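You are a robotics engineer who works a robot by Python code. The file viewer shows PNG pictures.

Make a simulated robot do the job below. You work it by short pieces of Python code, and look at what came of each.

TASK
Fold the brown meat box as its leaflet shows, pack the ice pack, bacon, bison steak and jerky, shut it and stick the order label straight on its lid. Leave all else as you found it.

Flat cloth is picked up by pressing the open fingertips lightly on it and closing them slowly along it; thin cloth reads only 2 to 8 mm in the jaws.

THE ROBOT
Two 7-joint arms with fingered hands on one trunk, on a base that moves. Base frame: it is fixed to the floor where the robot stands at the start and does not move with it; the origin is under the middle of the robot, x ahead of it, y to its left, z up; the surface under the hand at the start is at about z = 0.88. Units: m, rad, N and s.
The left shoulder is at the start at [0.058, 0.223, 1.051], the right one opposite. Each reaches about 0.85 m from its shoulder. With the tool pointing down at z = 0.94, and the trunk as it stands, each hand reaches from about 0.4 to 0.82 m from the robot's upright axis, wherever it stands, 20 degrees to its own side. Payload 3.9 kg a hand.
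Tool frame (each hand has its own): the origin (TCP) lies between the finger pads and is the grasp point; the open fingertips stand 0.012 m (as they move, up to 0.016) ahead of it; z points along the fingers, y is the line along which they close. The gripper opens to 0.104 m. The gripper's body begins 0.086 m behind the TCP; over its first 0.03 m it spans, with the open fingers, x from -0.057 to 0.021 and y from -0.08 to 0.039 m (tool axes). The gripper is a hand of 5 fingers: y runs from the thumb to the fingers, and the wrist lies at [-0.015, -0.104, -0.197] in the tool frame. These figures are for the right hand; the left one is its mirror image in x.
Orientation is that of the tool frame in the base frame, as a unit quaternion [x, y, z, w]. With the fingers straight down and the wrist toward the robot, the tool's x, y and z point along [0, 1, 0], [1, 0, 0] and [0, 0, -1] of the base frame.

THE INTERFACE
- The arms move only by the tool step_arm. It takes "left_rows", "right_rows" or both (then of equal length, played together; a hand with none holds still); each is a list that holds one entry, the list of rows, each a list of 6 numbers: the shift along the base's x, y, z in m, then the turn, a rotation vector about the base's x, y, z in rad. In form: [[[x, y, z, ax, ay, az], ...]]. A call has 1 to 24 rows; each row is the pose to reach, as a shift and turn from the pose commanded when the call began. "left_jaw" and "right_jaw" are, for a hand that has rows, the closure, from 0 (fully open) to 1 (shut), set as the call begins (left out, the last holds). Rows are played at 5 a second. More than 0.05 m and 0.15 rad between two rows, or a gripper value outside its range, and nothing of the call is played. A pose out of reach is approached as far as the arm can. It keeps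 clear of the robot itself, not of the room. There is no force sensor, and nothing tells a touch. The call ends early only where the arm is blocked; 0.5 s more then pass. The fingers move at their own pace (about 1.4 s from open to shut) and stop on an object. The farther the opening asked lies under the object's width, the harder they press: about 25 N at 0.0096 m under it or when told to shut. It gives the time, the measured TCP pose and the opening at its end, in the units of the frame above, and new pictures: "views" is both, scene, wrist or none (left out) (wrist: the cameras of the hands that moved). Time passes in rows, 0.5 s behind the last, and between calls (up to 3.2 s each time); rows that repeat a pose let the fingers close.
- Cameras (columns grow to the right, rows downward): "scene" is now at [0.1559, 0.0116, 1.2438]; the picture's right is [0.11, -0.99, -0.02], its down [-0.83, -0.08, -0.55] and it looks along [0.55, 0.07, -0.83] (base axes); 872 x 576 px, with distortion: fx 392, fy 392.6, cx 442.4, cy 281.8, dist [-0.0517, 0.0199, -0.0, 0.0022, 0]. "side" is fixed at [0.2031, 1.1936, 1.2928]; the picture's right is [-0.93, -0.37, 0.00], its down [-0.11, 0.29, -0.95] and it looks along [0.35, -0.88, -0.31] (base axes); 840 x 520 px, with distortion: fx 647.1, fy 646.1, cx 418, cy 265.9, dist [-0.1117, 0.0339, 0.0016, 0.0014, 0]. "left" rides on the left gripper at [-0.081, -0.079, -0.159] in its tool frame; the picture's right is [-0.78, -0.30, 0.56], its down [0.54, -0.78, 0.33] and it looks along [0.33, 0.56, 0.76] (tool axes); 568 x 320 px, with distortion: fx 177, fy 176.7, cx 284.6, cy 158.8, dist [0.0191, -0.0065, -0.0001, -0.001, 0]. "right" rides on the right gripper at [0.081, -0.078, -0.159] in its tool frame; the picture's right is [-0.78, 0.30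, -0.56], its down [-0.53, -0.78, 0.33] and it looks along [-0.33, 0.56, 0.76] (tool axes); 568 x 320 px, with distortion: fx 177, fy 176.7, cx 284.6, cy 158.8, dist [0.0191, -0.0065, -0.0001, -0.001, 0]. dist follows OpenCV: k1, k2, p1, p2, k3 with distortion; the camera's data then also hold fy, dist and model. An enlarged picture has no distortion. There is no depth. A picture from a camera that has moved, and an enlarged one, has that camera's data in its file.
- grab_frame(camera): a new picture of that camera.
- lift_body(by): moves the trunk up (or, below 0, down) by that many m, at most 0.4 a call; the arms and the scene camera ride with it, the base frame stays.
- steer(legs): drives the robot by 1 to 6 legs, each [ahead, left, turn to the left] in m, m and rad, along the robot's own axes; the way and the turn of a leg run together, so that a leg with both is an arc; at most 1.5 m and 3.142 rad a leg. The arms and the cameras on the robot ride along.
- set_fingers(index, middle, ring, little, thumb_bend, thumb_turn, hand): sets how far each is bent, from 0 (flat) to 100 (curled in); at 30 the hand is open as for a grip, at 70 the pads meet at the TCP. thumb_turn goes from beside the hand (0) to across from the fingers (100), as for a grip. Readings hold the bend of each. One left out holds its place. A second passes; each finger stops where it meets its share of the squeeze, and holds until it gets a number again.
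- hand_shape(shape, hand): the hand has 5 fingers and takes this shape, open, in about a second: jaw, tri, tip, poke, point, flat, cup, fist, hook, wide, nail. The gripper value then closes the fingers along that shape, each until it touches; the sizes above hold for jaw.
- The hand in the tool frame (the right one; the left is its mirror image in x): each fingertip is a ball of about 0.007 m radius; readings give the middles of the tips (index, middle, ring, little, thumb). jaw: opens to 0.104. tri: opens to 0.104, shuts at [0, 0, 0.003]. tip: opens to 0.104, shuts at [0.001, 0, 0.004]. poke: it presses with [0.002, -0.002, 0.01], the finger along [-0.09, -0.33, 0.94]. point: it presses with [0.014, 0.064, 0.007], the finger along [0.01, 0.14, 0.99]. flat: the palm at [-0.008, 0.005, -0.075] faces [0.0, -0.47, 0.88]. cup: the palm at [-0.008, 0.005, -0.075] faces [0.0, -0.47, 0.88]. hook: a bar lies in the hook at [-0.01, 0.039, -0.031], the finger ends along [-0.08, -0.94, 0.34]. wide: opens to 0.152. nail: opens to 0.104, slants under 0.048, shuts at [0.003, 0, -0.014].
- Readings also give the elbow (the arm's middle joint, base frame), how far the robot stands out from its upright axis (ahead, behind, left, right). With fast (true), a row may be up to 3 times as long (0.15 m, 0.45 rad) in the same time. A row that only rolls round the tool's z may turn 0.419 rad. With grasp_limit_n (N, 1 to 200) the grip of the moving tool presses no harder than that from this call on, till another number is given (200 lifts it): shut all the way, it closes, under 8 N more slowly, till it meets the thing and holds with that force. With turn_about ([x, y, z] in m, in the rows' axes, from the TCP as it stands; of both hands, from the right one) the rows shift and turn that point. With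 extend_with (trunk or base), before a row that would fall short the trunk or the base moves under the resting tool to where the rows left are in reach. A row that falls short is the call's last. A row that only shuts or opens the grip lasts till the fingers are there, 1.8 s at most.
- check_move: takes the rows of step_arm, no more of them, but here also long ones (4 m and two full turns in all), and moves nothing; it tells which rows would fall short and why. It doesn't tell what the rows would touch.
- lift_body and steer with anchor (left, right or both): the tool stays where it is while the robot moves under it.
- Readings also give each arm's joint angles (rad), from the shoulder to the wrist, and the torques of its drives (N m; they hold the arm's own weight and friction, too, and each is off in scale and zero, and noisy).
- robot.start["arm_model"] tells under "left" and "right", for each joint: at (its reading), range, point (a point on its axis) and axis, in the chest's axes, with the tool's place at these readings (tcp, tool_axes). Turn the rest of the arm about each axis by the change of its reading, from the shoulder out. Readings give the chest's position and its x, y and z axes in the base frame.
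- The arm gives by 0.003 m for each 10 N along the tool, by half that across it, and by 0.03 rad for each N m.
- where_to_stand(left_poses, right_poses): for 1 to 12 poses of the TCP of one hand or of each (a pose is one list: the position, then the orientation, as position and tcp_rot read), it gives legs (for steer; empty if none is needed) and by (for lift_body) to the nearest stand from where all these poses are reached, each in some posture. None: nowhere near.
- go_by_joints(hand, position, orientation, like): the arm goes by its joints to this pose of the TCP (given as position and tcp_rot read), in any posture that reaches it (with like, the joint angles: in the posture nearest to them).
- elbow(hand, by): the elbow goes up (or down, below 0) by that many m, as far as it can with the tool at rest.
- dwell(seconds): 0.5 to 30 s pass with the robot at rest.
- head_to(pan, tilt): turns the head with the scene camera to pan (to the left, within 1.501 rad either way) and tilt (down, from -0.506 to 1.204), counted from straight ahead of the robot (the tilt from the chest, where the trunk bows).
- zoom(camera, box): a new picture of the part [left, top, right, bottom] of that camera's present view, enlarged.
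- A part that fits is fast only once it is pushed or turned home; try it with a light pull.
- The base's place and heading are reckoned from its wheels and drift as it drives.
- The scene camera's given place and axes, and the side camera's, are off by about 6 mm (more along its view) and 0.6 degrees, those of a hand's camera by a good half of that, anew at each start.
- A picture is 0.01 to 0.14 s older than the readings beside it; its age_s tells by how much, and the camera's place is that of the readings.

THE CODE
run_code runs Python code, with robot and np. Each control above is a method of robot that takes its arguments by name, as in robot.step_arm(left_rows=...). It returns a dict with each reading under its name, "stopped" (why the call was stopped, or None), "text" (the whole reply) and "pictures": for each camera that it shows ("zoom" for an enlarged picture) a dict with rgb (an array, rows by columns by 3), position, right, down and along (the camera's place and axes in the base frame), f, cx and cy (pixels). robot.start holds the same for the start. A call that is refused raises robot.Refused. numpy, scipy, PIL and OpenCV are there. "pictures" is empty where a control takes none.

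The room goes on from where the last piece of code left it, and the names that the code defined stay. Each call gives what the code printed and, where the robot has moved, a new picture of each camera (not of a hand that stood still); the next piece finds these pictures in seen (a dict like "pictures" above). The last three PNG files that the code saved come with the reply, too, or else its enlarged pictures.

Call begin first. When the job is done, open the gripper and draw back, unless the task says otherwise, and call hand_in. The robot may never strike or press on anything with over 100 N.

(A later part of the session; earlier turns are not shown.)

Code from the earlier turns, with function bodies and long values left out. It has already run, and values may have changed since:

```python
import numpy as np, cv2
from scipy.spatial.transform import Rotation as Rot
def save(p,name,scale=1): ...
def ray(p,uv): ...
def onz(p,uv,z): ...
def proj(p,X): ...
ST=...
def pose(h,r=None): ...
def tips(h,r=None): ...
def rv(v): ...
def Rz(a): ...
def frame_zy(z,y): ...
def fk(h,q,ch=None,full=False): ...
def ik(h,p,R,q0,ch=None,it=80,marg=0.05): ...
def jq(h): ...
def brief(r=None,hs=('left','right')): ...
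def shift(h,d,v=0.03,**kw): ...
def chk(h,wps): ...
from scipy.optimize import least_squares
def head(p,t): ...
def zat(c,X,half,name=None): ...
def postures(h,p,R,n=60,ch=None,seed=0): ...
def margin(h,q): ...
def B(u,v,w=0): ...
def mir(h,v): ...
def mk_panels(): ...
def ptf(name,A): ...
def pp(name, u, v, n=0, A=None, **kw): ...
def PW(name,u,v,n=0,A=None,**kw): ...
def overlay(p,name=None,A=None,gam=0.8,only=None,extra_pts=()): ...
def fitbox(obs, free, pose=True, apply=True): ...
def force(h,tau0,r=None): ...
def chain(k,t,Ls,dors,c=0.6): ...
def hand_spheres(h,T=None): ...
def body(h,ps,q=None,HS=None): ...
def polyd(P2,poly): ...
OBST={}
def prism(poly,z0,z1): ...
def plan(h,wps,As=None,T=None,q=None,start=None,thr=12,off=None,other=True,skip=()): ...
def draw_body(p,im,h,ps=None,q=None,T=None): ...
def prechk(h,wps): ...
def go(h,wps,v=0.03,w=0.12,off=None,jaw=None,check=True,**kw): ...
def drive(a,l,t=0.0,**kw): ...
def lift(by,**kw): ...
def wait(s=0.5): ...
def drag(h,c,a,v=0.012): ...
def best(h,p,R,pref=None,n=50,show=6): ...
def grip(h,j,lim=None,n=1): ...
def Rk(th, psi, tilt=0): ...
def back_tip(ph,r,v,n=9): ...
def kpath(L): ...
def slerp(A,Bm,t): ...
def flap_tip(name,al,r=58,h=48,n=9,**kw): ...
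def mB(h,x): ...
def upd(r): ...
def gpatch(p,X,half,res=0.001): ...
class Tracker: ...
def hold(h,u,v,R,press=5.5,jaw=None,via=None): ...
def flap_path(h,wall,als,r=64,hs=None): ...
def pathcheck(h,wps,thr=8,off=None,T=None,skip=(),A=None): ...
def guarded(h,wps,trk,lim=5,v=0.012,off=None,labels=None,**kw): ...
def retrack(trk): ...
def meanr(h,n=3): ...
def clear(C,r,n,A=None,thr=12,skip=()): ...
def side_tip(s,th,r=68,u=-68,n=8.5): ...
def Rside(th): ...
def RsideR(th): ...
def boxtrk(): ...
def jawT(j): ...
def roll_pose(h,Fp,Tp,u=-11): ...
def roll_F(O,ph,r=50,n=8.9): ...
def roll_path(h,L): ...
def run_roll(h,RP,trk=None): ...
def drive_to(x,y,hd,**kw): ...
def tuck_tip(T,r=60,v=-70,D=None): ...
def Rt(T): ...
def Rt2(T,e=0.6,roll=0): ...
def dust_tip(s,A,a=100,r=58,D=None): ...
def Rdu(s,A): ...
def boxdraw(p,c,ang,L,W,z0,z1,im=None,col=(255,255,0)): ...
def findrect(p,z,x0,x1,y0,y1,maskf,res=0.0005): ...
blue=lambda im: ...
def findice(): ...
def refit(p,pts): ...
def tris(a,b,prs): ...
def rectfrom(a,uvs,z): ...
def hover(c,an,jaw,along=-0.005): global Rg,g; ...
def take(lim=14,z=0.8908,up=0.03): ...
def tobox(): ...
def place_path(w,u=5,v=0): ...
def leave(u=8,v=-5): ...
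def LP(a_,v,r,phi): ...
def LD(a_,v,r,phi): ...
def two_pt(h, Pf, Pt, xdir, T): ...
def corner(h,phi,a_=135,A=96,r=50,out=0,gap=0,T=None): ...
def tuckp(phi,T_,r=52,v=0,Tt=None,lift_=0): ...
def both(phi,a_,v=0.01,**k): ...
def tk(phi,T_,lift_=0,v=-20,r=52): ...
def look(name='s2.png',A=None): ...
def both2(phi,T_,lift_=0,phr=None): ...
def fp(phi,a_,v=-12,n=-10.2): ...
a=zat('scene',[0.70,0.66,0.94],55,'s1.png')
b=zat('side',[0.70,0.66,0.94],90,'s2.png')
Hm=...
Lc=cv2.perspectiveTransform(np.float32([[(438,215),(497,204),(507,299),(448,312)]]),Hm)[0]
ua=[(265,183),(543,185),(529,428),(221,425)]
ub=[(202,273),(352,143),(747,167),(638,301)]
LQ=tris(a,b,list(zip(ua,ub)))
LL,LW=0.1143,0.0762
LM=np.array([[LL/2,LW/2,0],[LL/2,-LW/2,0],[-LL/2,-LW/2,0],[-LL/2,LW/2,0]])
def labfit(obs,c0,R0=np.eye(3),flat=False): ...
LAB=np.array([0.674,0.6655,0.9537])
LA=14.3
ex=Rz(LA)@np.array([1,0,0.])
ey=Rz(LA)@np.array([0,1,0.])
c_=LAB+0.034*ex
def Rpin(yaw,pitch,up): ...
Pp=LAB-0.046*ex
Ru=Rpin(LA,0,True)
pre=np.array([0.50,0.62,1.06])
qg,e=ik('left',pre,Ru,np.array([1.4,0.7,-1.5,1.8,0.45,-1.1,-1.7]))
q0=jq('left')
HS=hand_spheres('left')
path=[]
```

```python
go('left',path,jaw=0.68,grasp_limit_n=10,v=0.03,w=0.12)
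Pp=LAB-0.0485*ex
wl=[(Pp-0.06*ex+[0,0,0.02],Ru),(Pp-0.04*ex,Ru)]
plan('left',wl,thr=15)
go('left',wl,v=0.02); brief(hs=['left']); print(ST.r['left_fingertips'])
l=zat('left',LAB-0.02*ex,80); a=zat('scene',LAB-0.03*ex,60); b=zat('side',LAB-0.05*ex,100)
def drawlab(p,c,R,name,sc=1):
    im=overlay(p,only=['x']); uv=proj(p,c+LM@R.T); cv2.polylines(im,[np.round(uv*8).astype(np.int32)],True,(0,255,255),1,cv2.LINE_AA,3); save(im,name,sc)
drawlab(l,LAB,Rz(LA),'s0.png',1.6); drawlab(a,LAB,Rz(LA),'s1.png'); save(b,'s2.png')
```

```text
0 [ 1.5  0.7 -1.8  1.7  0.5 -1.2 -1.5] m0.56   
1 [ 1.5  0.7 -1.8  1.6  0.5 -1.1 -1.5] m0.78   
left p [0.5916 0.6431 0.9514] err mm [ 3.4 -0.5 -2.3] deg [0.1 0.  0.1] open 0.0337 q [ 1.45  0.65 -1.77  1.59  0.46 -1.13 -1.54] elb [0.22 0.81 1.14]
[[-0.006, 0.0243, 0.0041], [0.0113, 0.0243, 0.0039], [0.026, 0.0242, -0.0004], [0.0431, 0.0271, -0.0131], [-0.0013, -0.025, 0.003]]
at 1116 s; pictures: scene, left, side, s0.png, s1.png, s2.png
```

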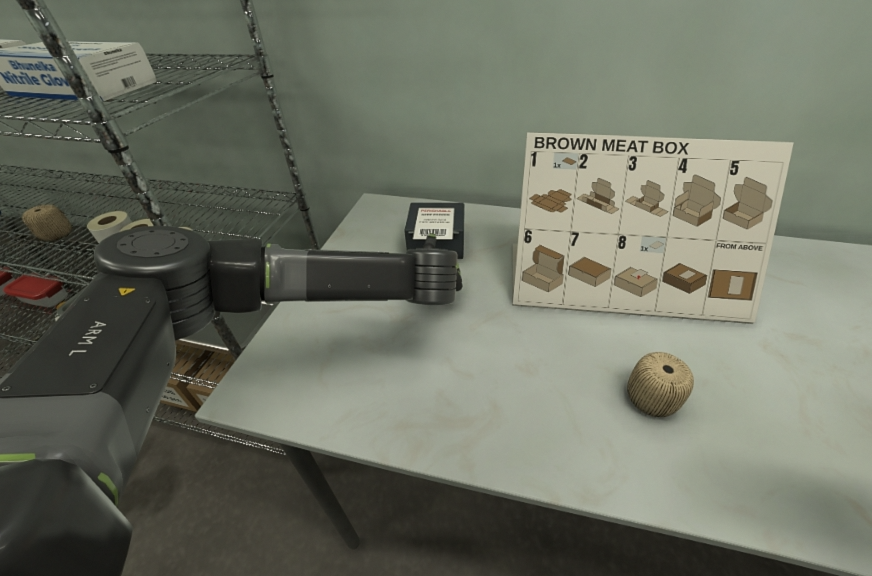

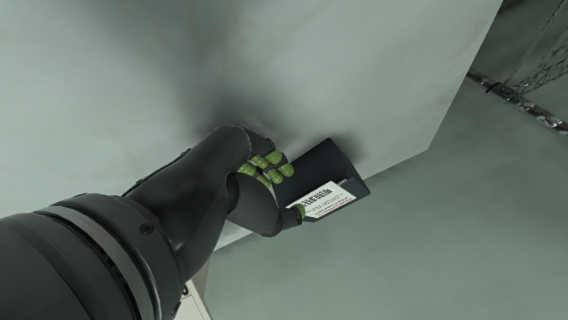

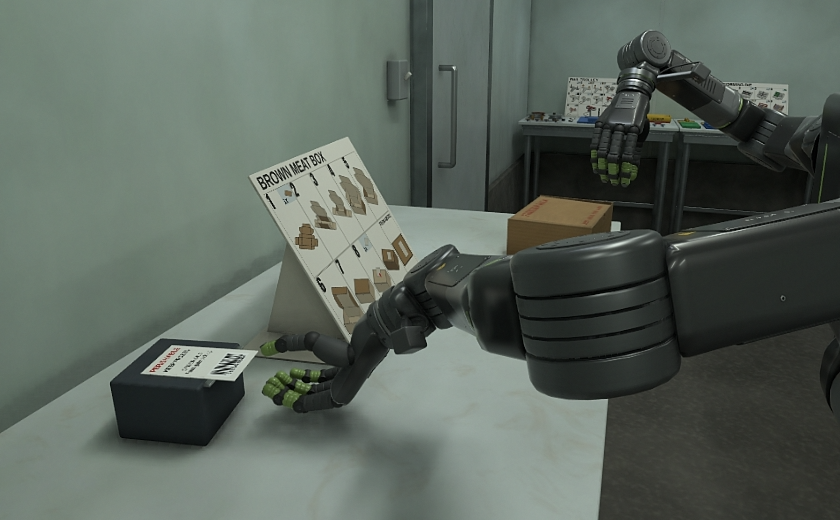

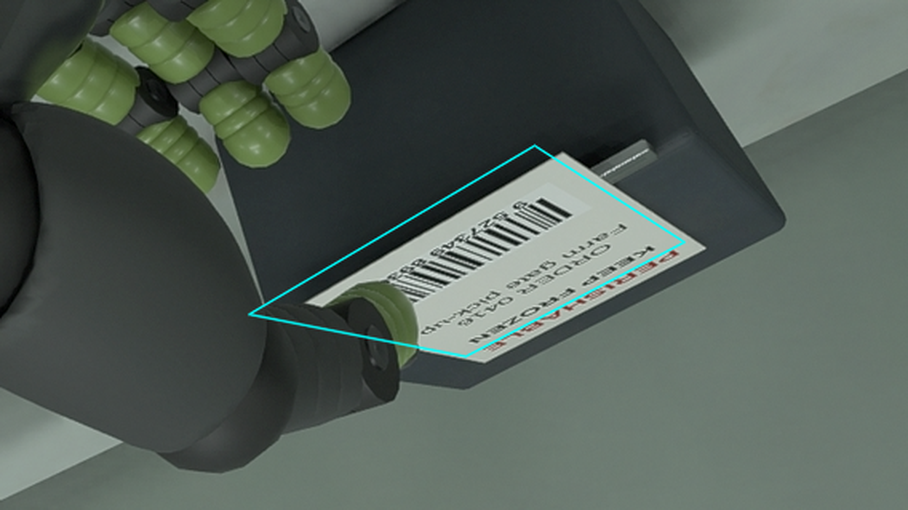

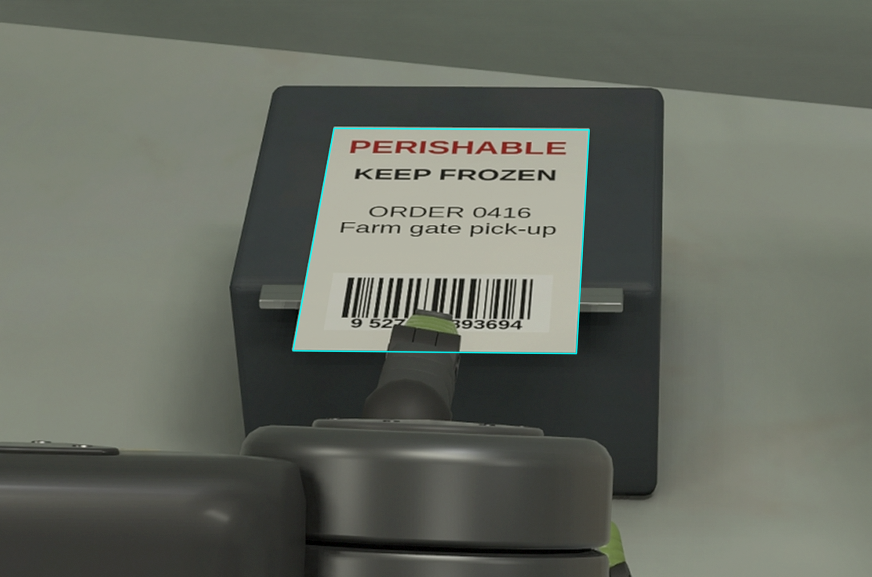

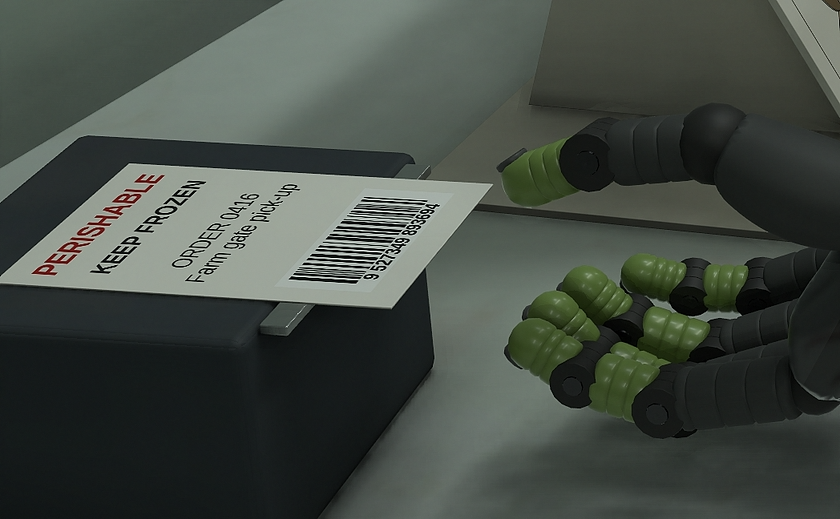

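```python
ul=[np.array(u)/1.6 for u in [(706,248),(486,362),(305,301),(564,152)]]
cl,_=labfit([(l,ul)],LAB,Rz(LA)); cl2,_=labfit([(l,ul)],LAB,Rz(LA),flat=True)
tp=tips('left'); print(np.round(tp,4))
print('tips in left cam (px x1.6)',np.round(proj(l,tp)*1.6)); print('tips in scene',np.round(proj(a,tp)))
for i,uv in [(4,(523,184)),(0,(528,341)),(1,(546,313)),(2,(583,288))]:
    X=onz(b,uv,tp[i][2]); print(i,'side-frame minus robot-frame',np.round((X-tp[i])*1000,1))
cs,_=labfit([(b,[None,(131,163),(491,183),(394,307)])],np.array([0.6836,0.6567,0.953]),Rz(14),flat=True)
```

```text
label [0.6952 0.6714 0.9508] ypr [13.4 -1.8 -0.1] res [1.9 2.  1.5 1.3]
label [0.6906 0.6717 0.9523] ypr [13.2  0.   0. ] res [1.7 2.3 2.7 2.4]
[[0.5941 0.65   0.9271]
 [0.5982 0.6332 0.9271]
 [0.5977 0.6179 0.9271]
 [0.5896 0.5982 0.9242]
 [0.5942 0.6451 0.9764]]
tips in left cam (px x1.6) [[300.  91.]
 [237. 132.]
 [174. 162.]
 [ 74. 176.]
 [358. 320.]]
tips in scene [[414. 485.]
 [478. 487.]
 [533. 497.]
 [596. 537.]
 [424. 336.]]
4 side-frame minus robot-frame [ 5.3 -1.2  0. ]
0 side-frame minus robot-frame [ 8.4 -6.2  0. ]
1 side-frame minus robot-frame [ 8.8 -5.2  0. ]
2 side-frame minus robot-frame [ 7.7 -6.6  0. ]
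label [0.687  0.6526 0.9507] ypr [14.2  0.   0. ] res [0.5 0.5 0.7]
at 1116 s; pictures: none, as the robot has not moved
```

```python
cl2,_=labfit([(l,[ul[0],ul[1],None,ul[3]])],LAB,Rz(LA),flat=True)
err=pose('left')[0]-ST.cmd['left'][0]; print(err)
tgt=Pp-0.001*ex
go('left',[(tgt-0.012*ex-err,Ru)],v=0.008); err=pose('left')[0]-ST.cmd['left'][0]
go('left',[(tgt-err,Ru)],v=0.004); brief(hs=['left'])
print((tips('left')-LAB)@np.stack([ex,ey,[0,0,1]],1)*1000)
b=zat('side',LAB-0.05*ex+[0.008,-0.006,0],70,'s2.png'); a=zat('scene',LAB-0.03*ex,60); drawlab(a,LAB,Rz(LA),'s1.png')
l=zat('left',LAB-0.04*ex,70); save(l,'s0.png',1.6)
```

```text
label [0.6761 0.6702 0.9572] ypr [14.4  0.   0. ] res [0.2 0.2 0.3]
[ 0.0034 -0.0005 -0.0023]
left p [0.6248 0.6542 0.9528] err mm [ 0.9  1.  -2.5] deg [0.2 0.  0.2] open 0.0337 q [ 1.46  0.61 -1.75  1.43  0.51 -1.04 -1.62] elb [0.23 0.8  1.14]
[[-46.3733   7.3116 -25.1739]
 [-46.5197  -9.9888 -25.2427]
 [-50.7742 -24.7024 -25.2032]
 [-63.4197 -41.83   -28.1774]
 [-47.483    2.4125  24.1065]]
at 1119 s; pictures: scene, left, side, s2.png, s1.png, s0.png
```

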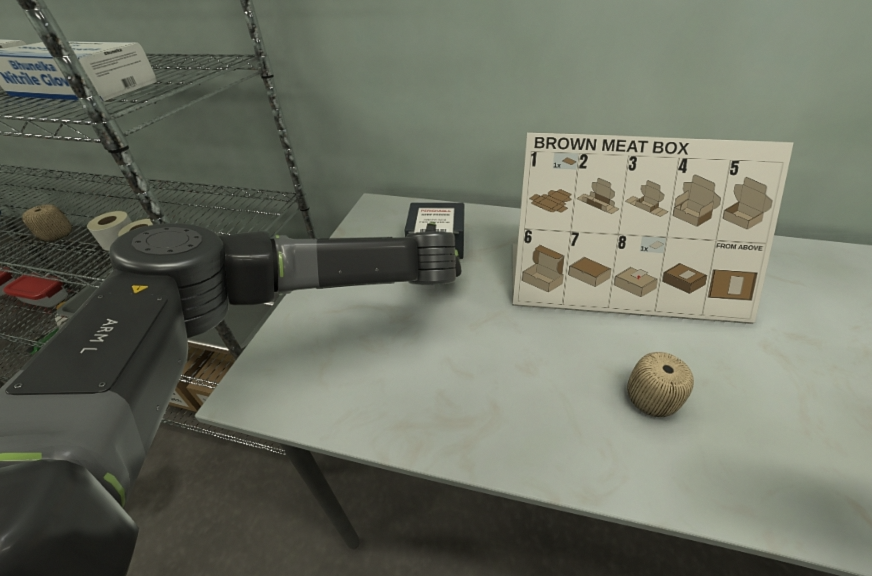

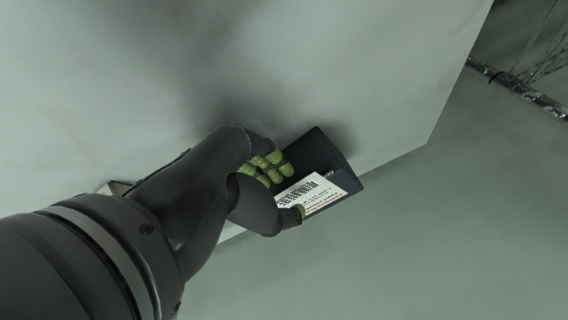

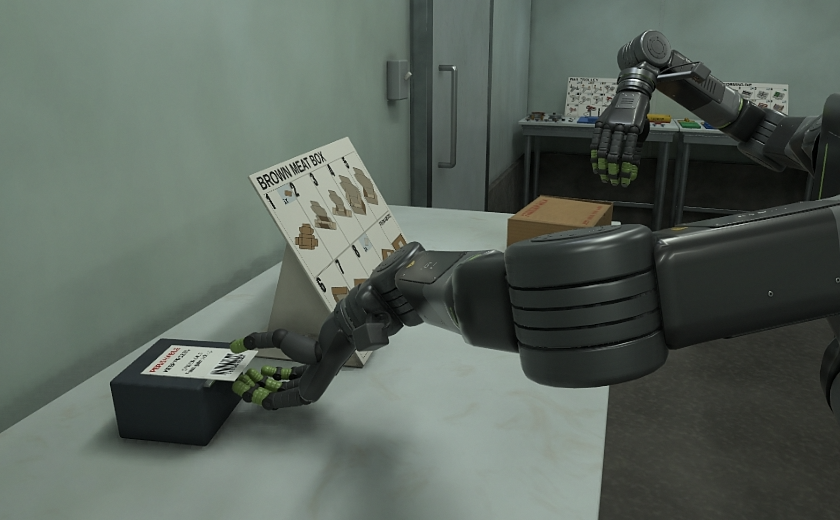

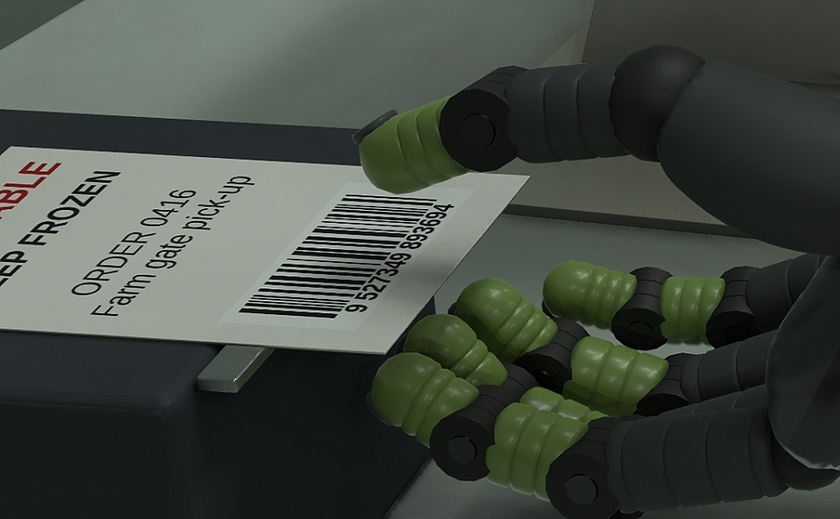

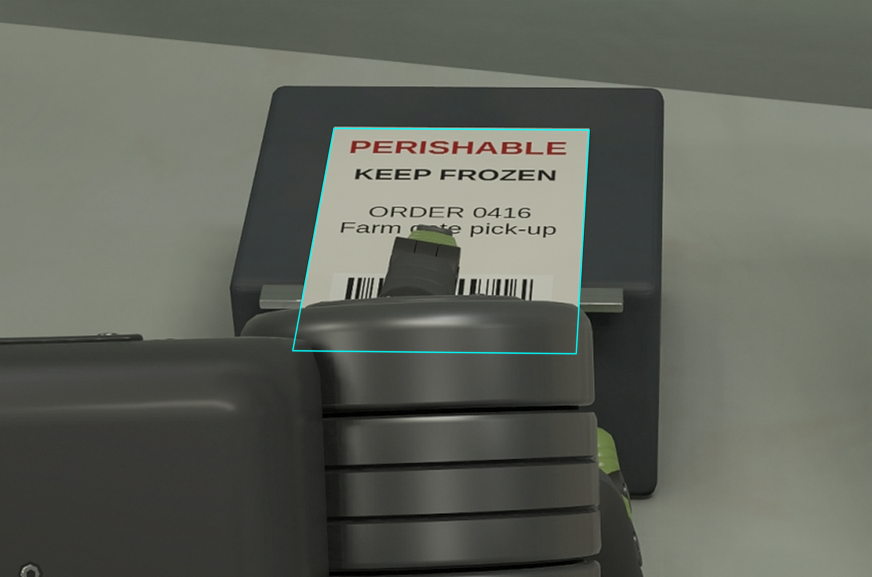

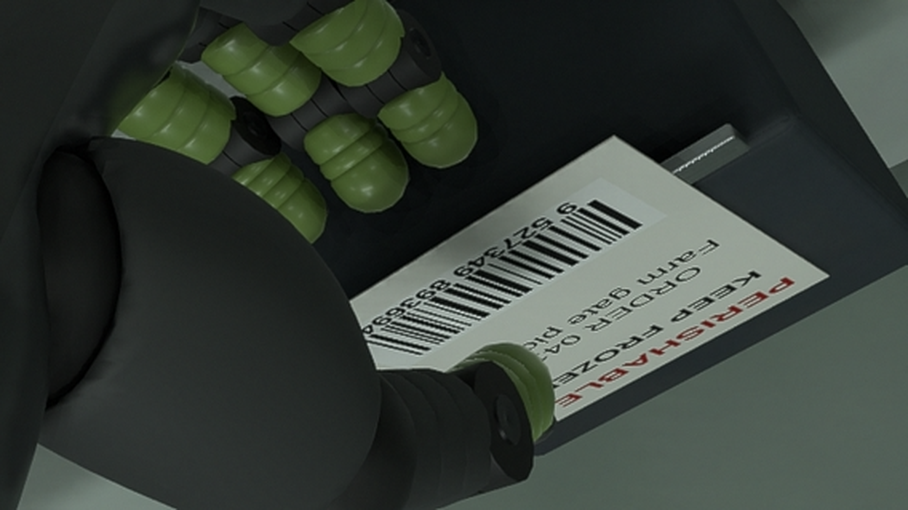

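```python
shift('left',0.002*ex+np.array([0,0,0.0015]),v=0.003)
grip('left',1.0,10,n=6)
print(np.round((tips('left')-LAB)@np.stack([ex,ey,[0,0,1]],1)*1000,1))
b=zat('side',LAB-0.02*ex+[0.008,-0.006,0],100,'s2.png'); a=zat('scene',LAB-0.03*ex,60); drawlab(a,LAB,Rz(LA),'s1.png')
```

```text
grip left 0.0001 [70.0, 71.0, 72.0, 72.0, 70.0, 100.0]
[[-43.4   6.9  -0.9]
 [-44.4  -8.7   0.4]
 [-48.  -26.6   1.7]
 [-59.9 -41.2   0.8]
 [-45.1   2.    9.7]]
at 1122 s; pictures: scene, left, side, s2.png, s1.png
```

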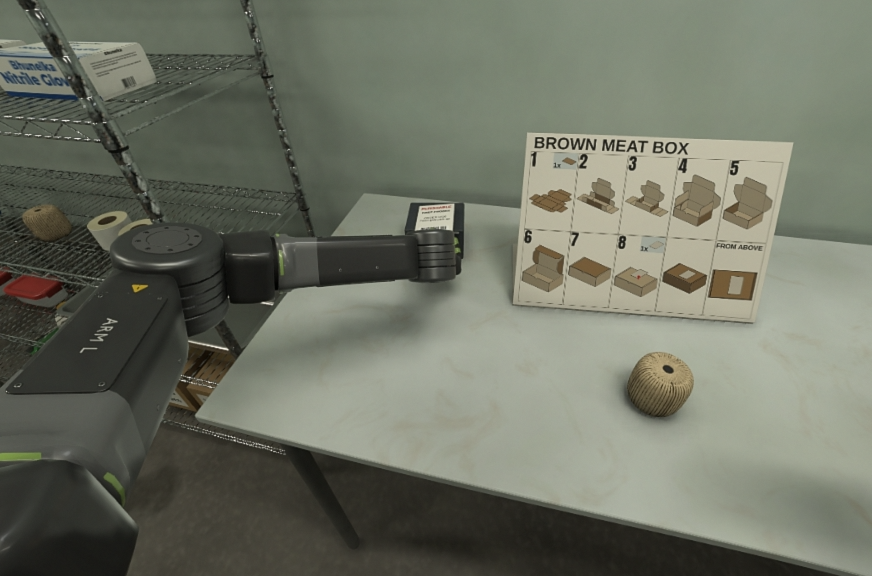

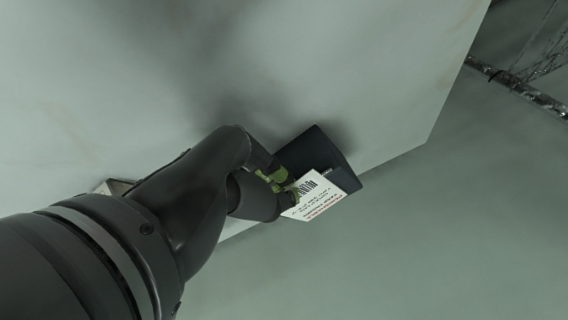

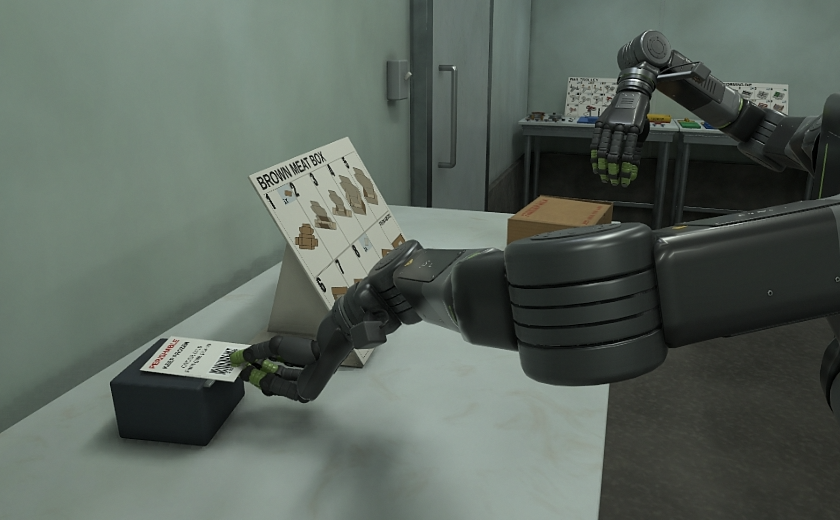

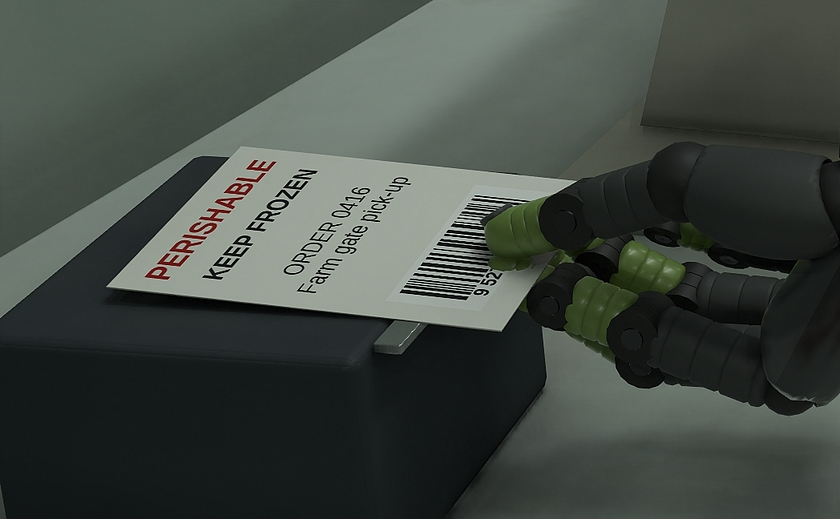

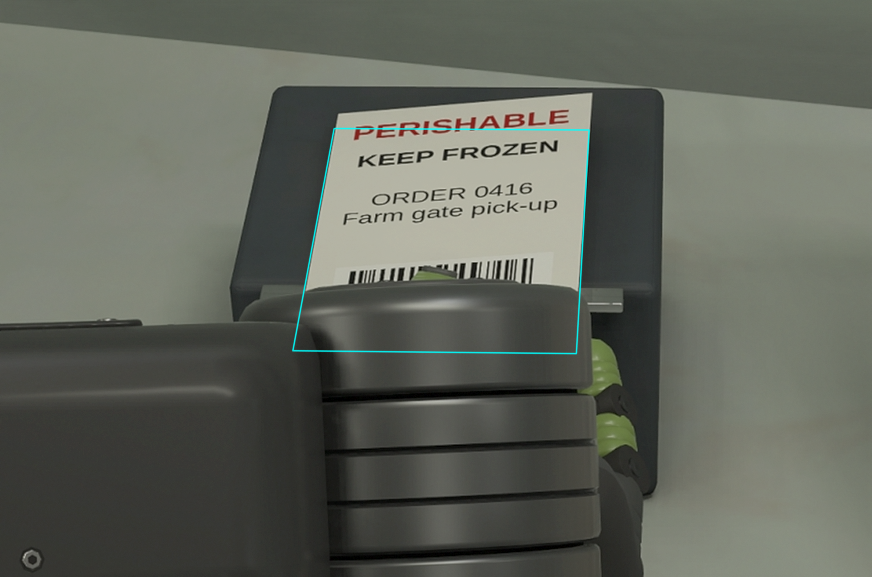

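```python
shift('left',np.array([0,0,0.02])-0.005*ex,v=0.004)
shift('left',np.array([0,0,0.04])-0.11*ex,v=0.012)
print(ST.r['left_opening'],ST.r['left_bend'])
p_,R_=pose('left'); c0=p_+0.048*ex
l=zat('left',c0,70); save(l,'s0.png',1.6)
b=zat('side',c0+[0.008,-0.006,0],100,'s2.png'); a=zat('scene',c0,60,'s1.png')
```

```text
0.0001 [69.0, 71.0, 72.0, 72.0, 70.0, 100.0]
at 1127 s; pictures: scene, left, side, s0.png, s2.png, s1.png
```

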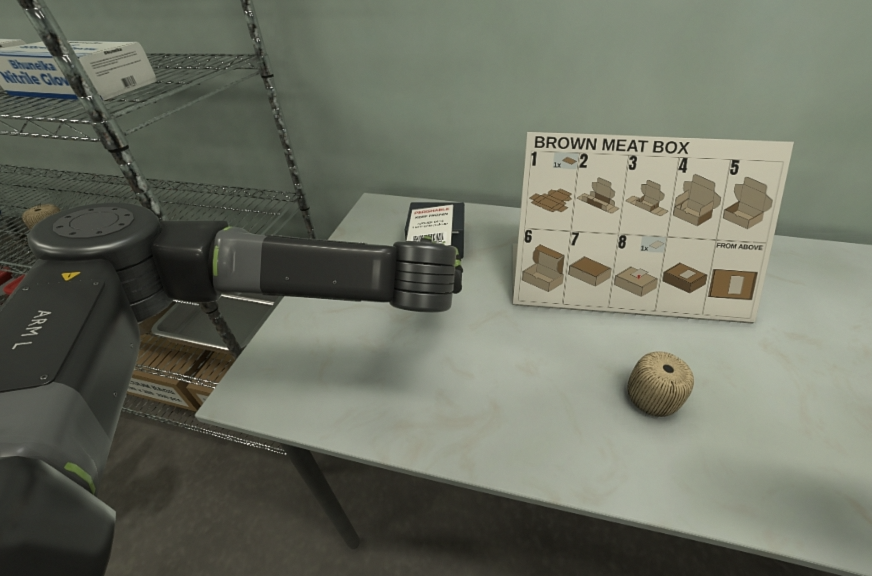

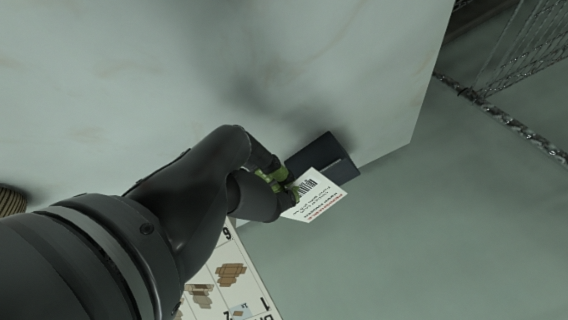

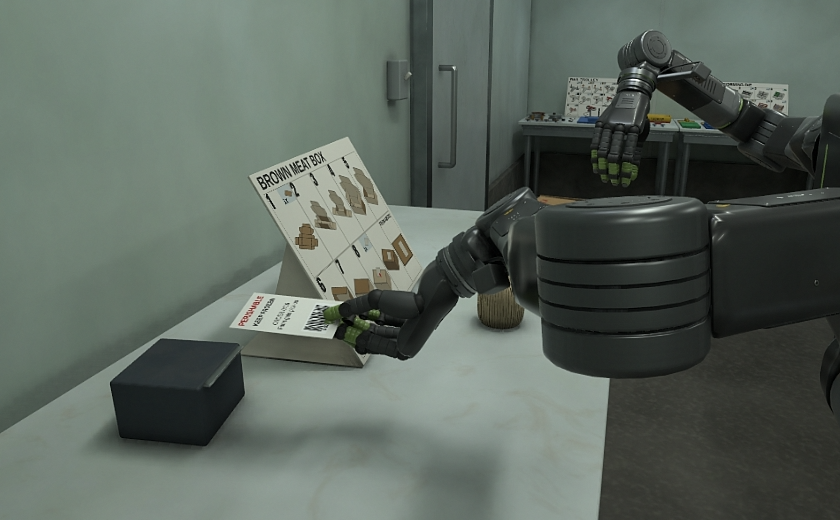

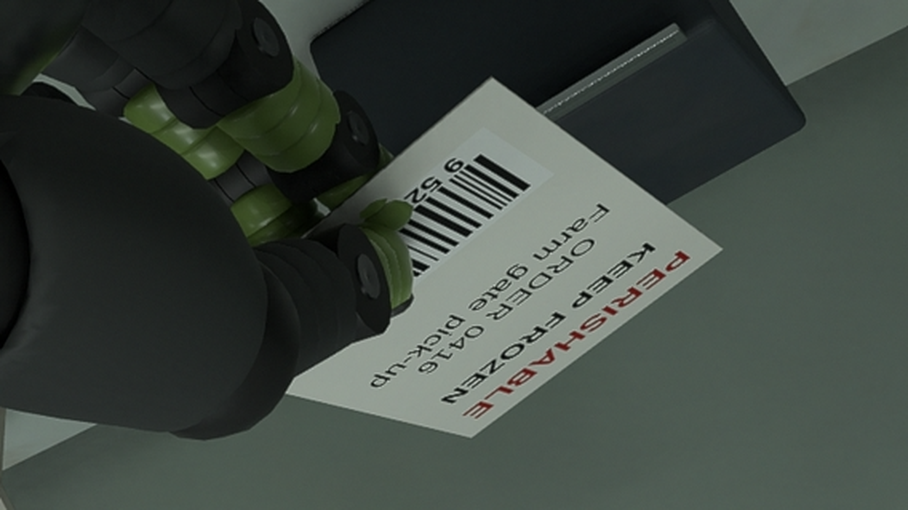

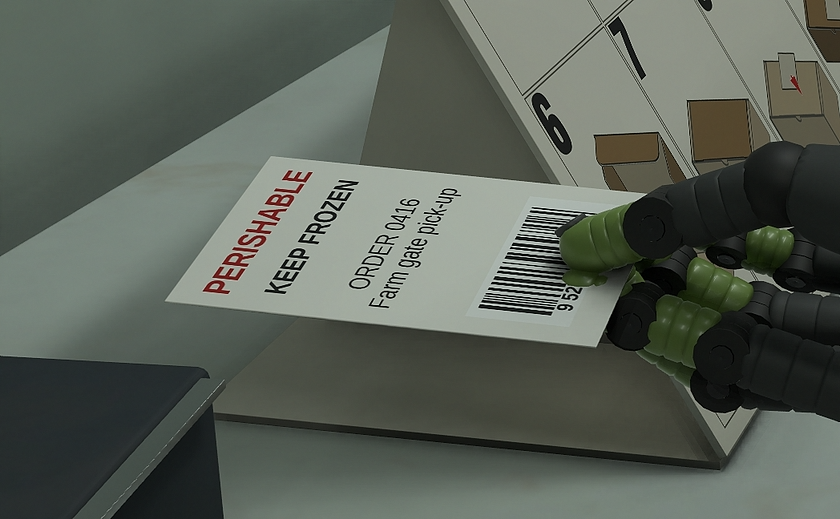

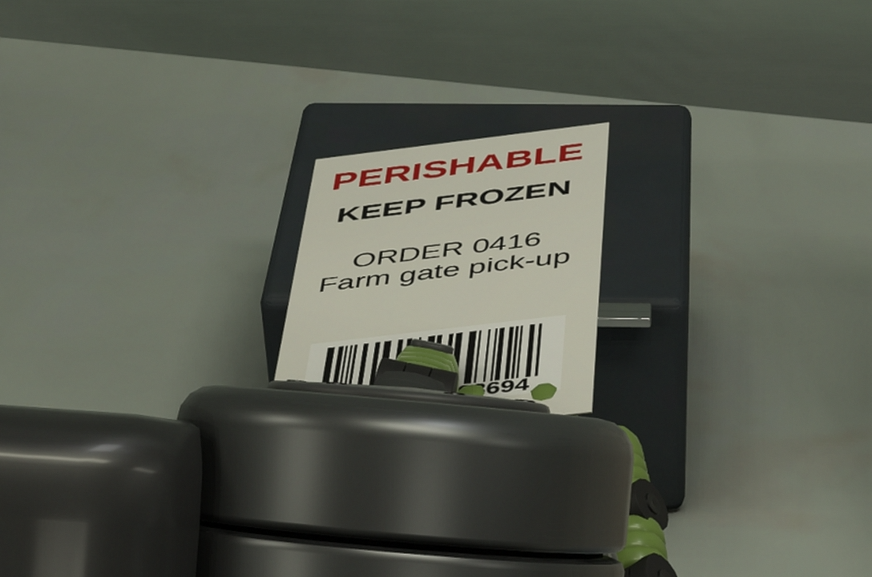

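```python
def shifted(p,d): q=dict(p); q['position']=np.array(p['position'])-np.array(d); return q
ul=[np.array(u)/1.6 if u else None for u in [(723,250),(472,437),None,(492,77)]]
c1,R1=labfit([(shifted(b,[0.009,-0.008,0]),[(165,301),(271,156),None,(597,347)]),(a,[(315,159),(609,122),None,None]),(l,ul)],c0,Rz(LA))
c2,R2=labfit([(l,ul)],c1,R1)
c3,R3=labfit([(shifted(b,[0.009,-0.008,0]),[(165,301),(271,156),None,(597,347)])],c1,R1)
p_,R_=pose('left'); LIH=(R_.T@(c1-p_),R_.T@R1); print(np.round(LIH[0]*1000,1))
bx,by,bh=ST.r['robot x, y, heading']
go('left',[(np.array([bx+0.54,by+0.13,1.05]),Rpin(0,8,True))],v=0.015,w=0.06)
drive_to(-0.14,0.40,-0.04)
drive_to(-0.14,-0.20,-0.079)
p=head(0.0,0.85); overlay(p,'s0.png',only=['F','D','Ol','Or'])
p_,R_=pose('left'); l=zat('left',p_+R_@LIH[0],70); drawlab(l,p_+R_@LIH[0],R_@LIH[1],'s1.png',1.6)
brief()
```

```text
label [0.5639 0.6367 1.0214] ypr [13.7 -2.9 -8.9] res [2.  1.8 2.6 1.4 1.3 2.9 2.9 2.8]
label [0.5692 0.6366 1.0222] ypr [14.3 -3.6 -8.7] res [0. 0. 0.]
label [0.5647 0.6349 1.0182] ypr [13.9 -3.5 -9.1] res [0. 0. 0.]
[-0.4 -5.3 49.3]
drive None [-0.1393, 0.3991, -0.038] []
drive None [-0.1405, -0.2005, -0.088] []
left p [ 0.4073 -0.1143  1.0498] err mm [-0.8 -3.8  1.7] deg [ 0.  -0.1 -0.2] open 0.0001 q [ 1.66  0.67 -1.66  2.07  0.8  -1.4  -1.64] elb [0.18 0.18 1.2 ]
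right p [ 0.1539 -0.5525  1.1026] err mm [-1.1 -1.9 -1.4] deg [0.2 0.1 0.1] open 0.048 q [ 0.84  1.39 -0.33  1.97  2.12 -1.61 -0.74] elb [-0.11 -0.75  1.16]
at 1136 s; pictures: scene, right, left, side, s0.png, s1.png
```

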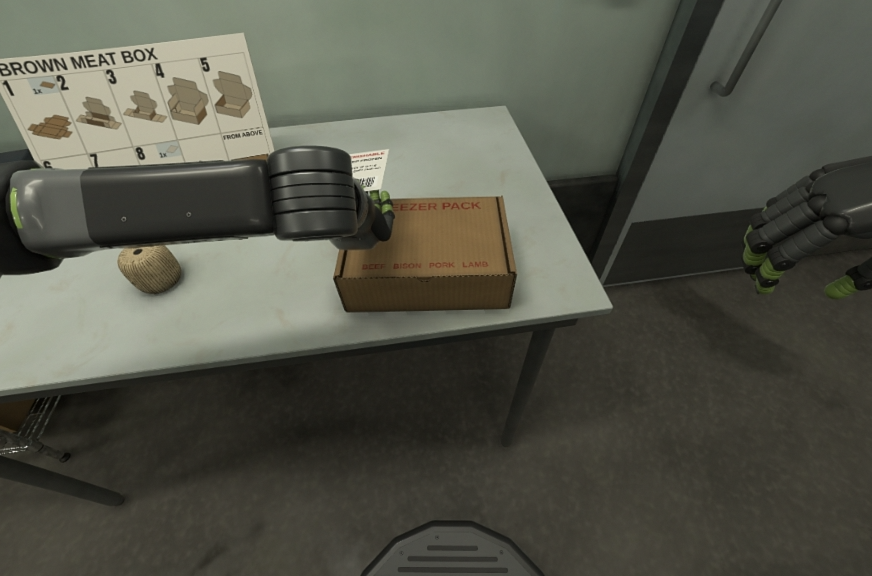

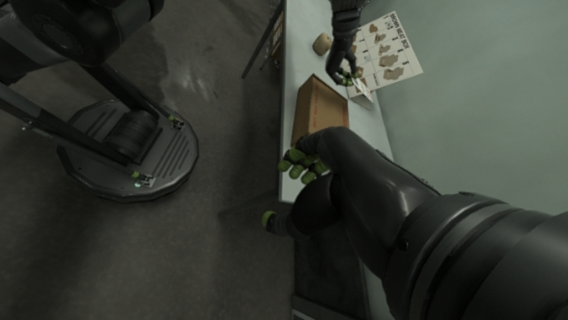

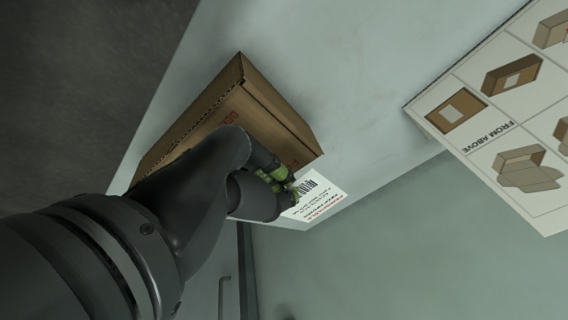

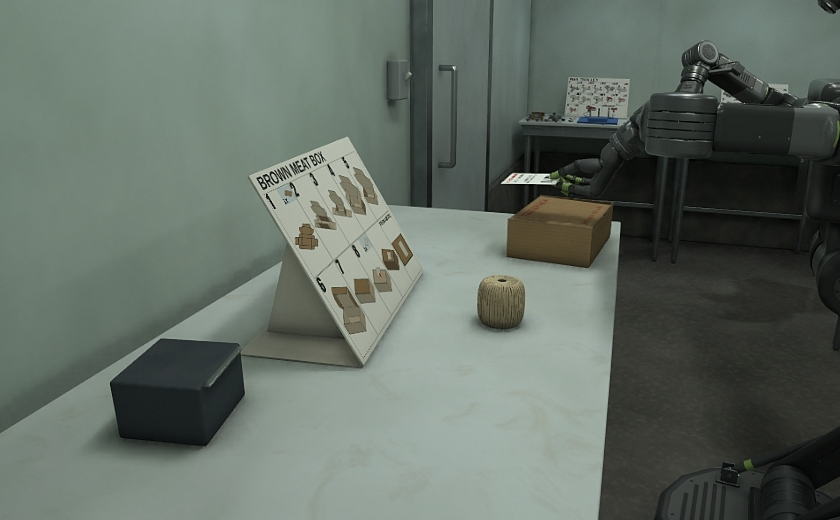

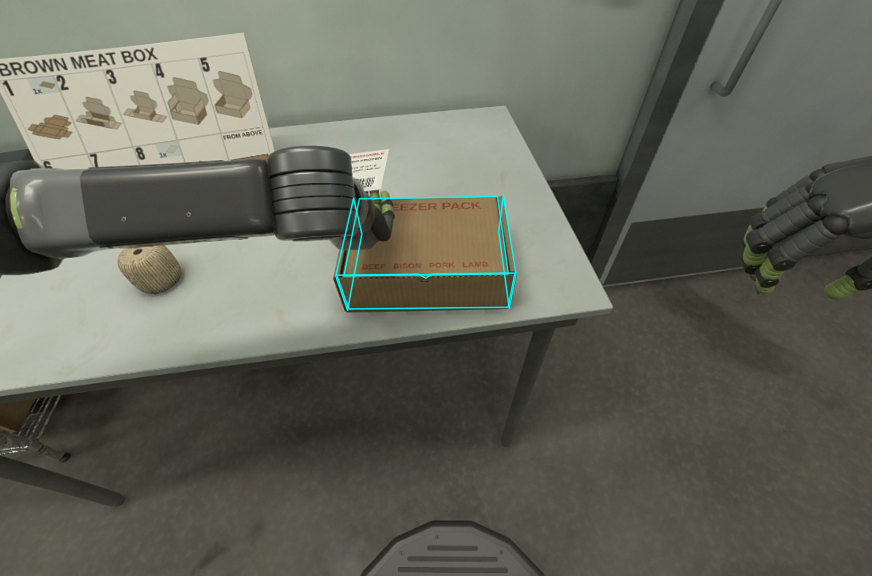

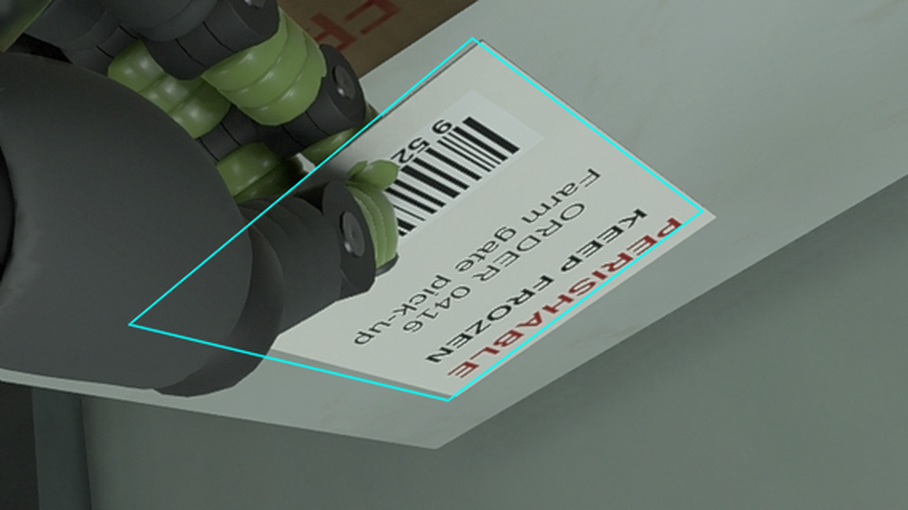

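```python
p=head(-1.35,0.65)
print(ST.r['stands out'] if 'stands out' in ST.r else '')
for uv in [(436,300),(436,200),(200,300),(700,300)]: print(uv,np.round(onz(p,uv,0),2))
```

```text
[0.556, 0.366, 0.476, 0.616]
(436, 300) [ 0.13 -1.94  0.  ]
(436, 200) [ 0.33 -3.18  0.  ]
(200, 300) [ 1.43 -1.72  0.  ]
(700, 300) [-1.35 -2.19  0.  ]
at 1138 s; pictures: scene, side
```

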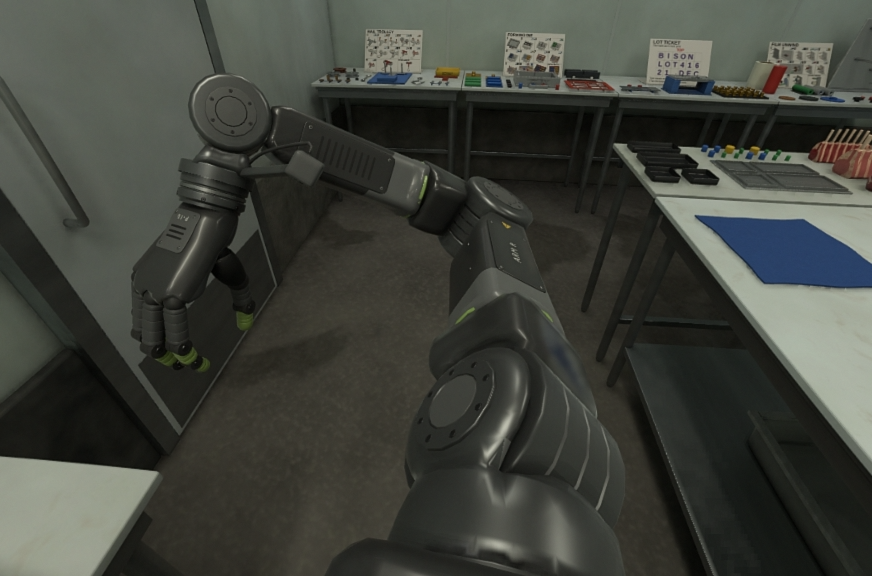

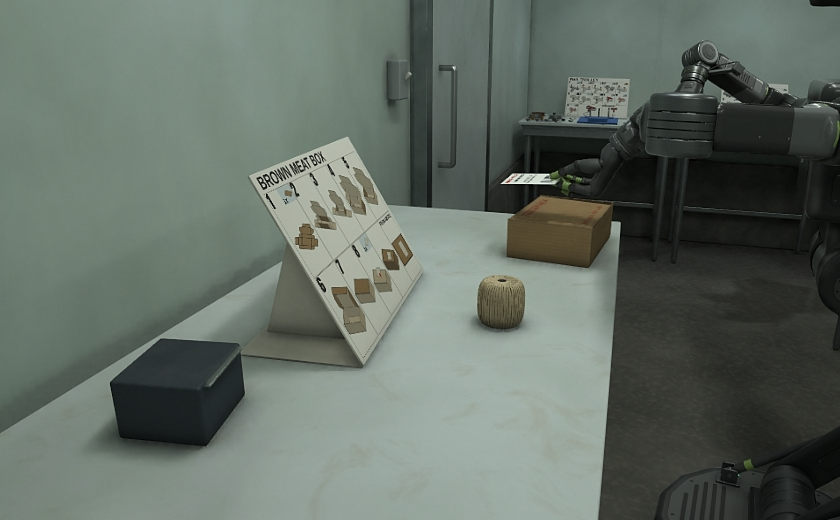

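```python
print(np.round(onz(p,(655,197),0.88),2),np.round(onz(p,(872,470),0.88),2))
head(0.2,0.85)
drive_to(-0.175,-0.345,-0.079)
shift('left',[0,0.10,0.02],v=0.015)
a=zat('scene',B(0,0,70),120,'s0.png'); overlay(a,'s1.png',only=['F','D','Ol','Or'])
brief()
```

```text
[-0.63 -1.52  0.88] [-0.68 -0.65  0.88]
drive None [-0.1769, -0.3455, -0.075] []
left p [ 0.3718 -0.154   1.0682] err mm [ 0.5  0.7 -1.1] deg [-0.1 -0.   0. ] open 0.0001 q [ 1.69  1.   -1.64  2.16  0.87 -1.28 -1.85] elb [0.07 0.12 1.2 ]
right p [ 0.122  -0.694   1.1033] err mm [0.5 0.9 1.5] deg [-0.1  0.  -0. ] open 0.048 q [ 0.84  1.39 -0.33  1.97  2.12 -1.6  -0.74] elb [-0.14 -0.9   1.16]
at 1144 s; pictures: scene, right, left, side, s0.png, s1.png
```

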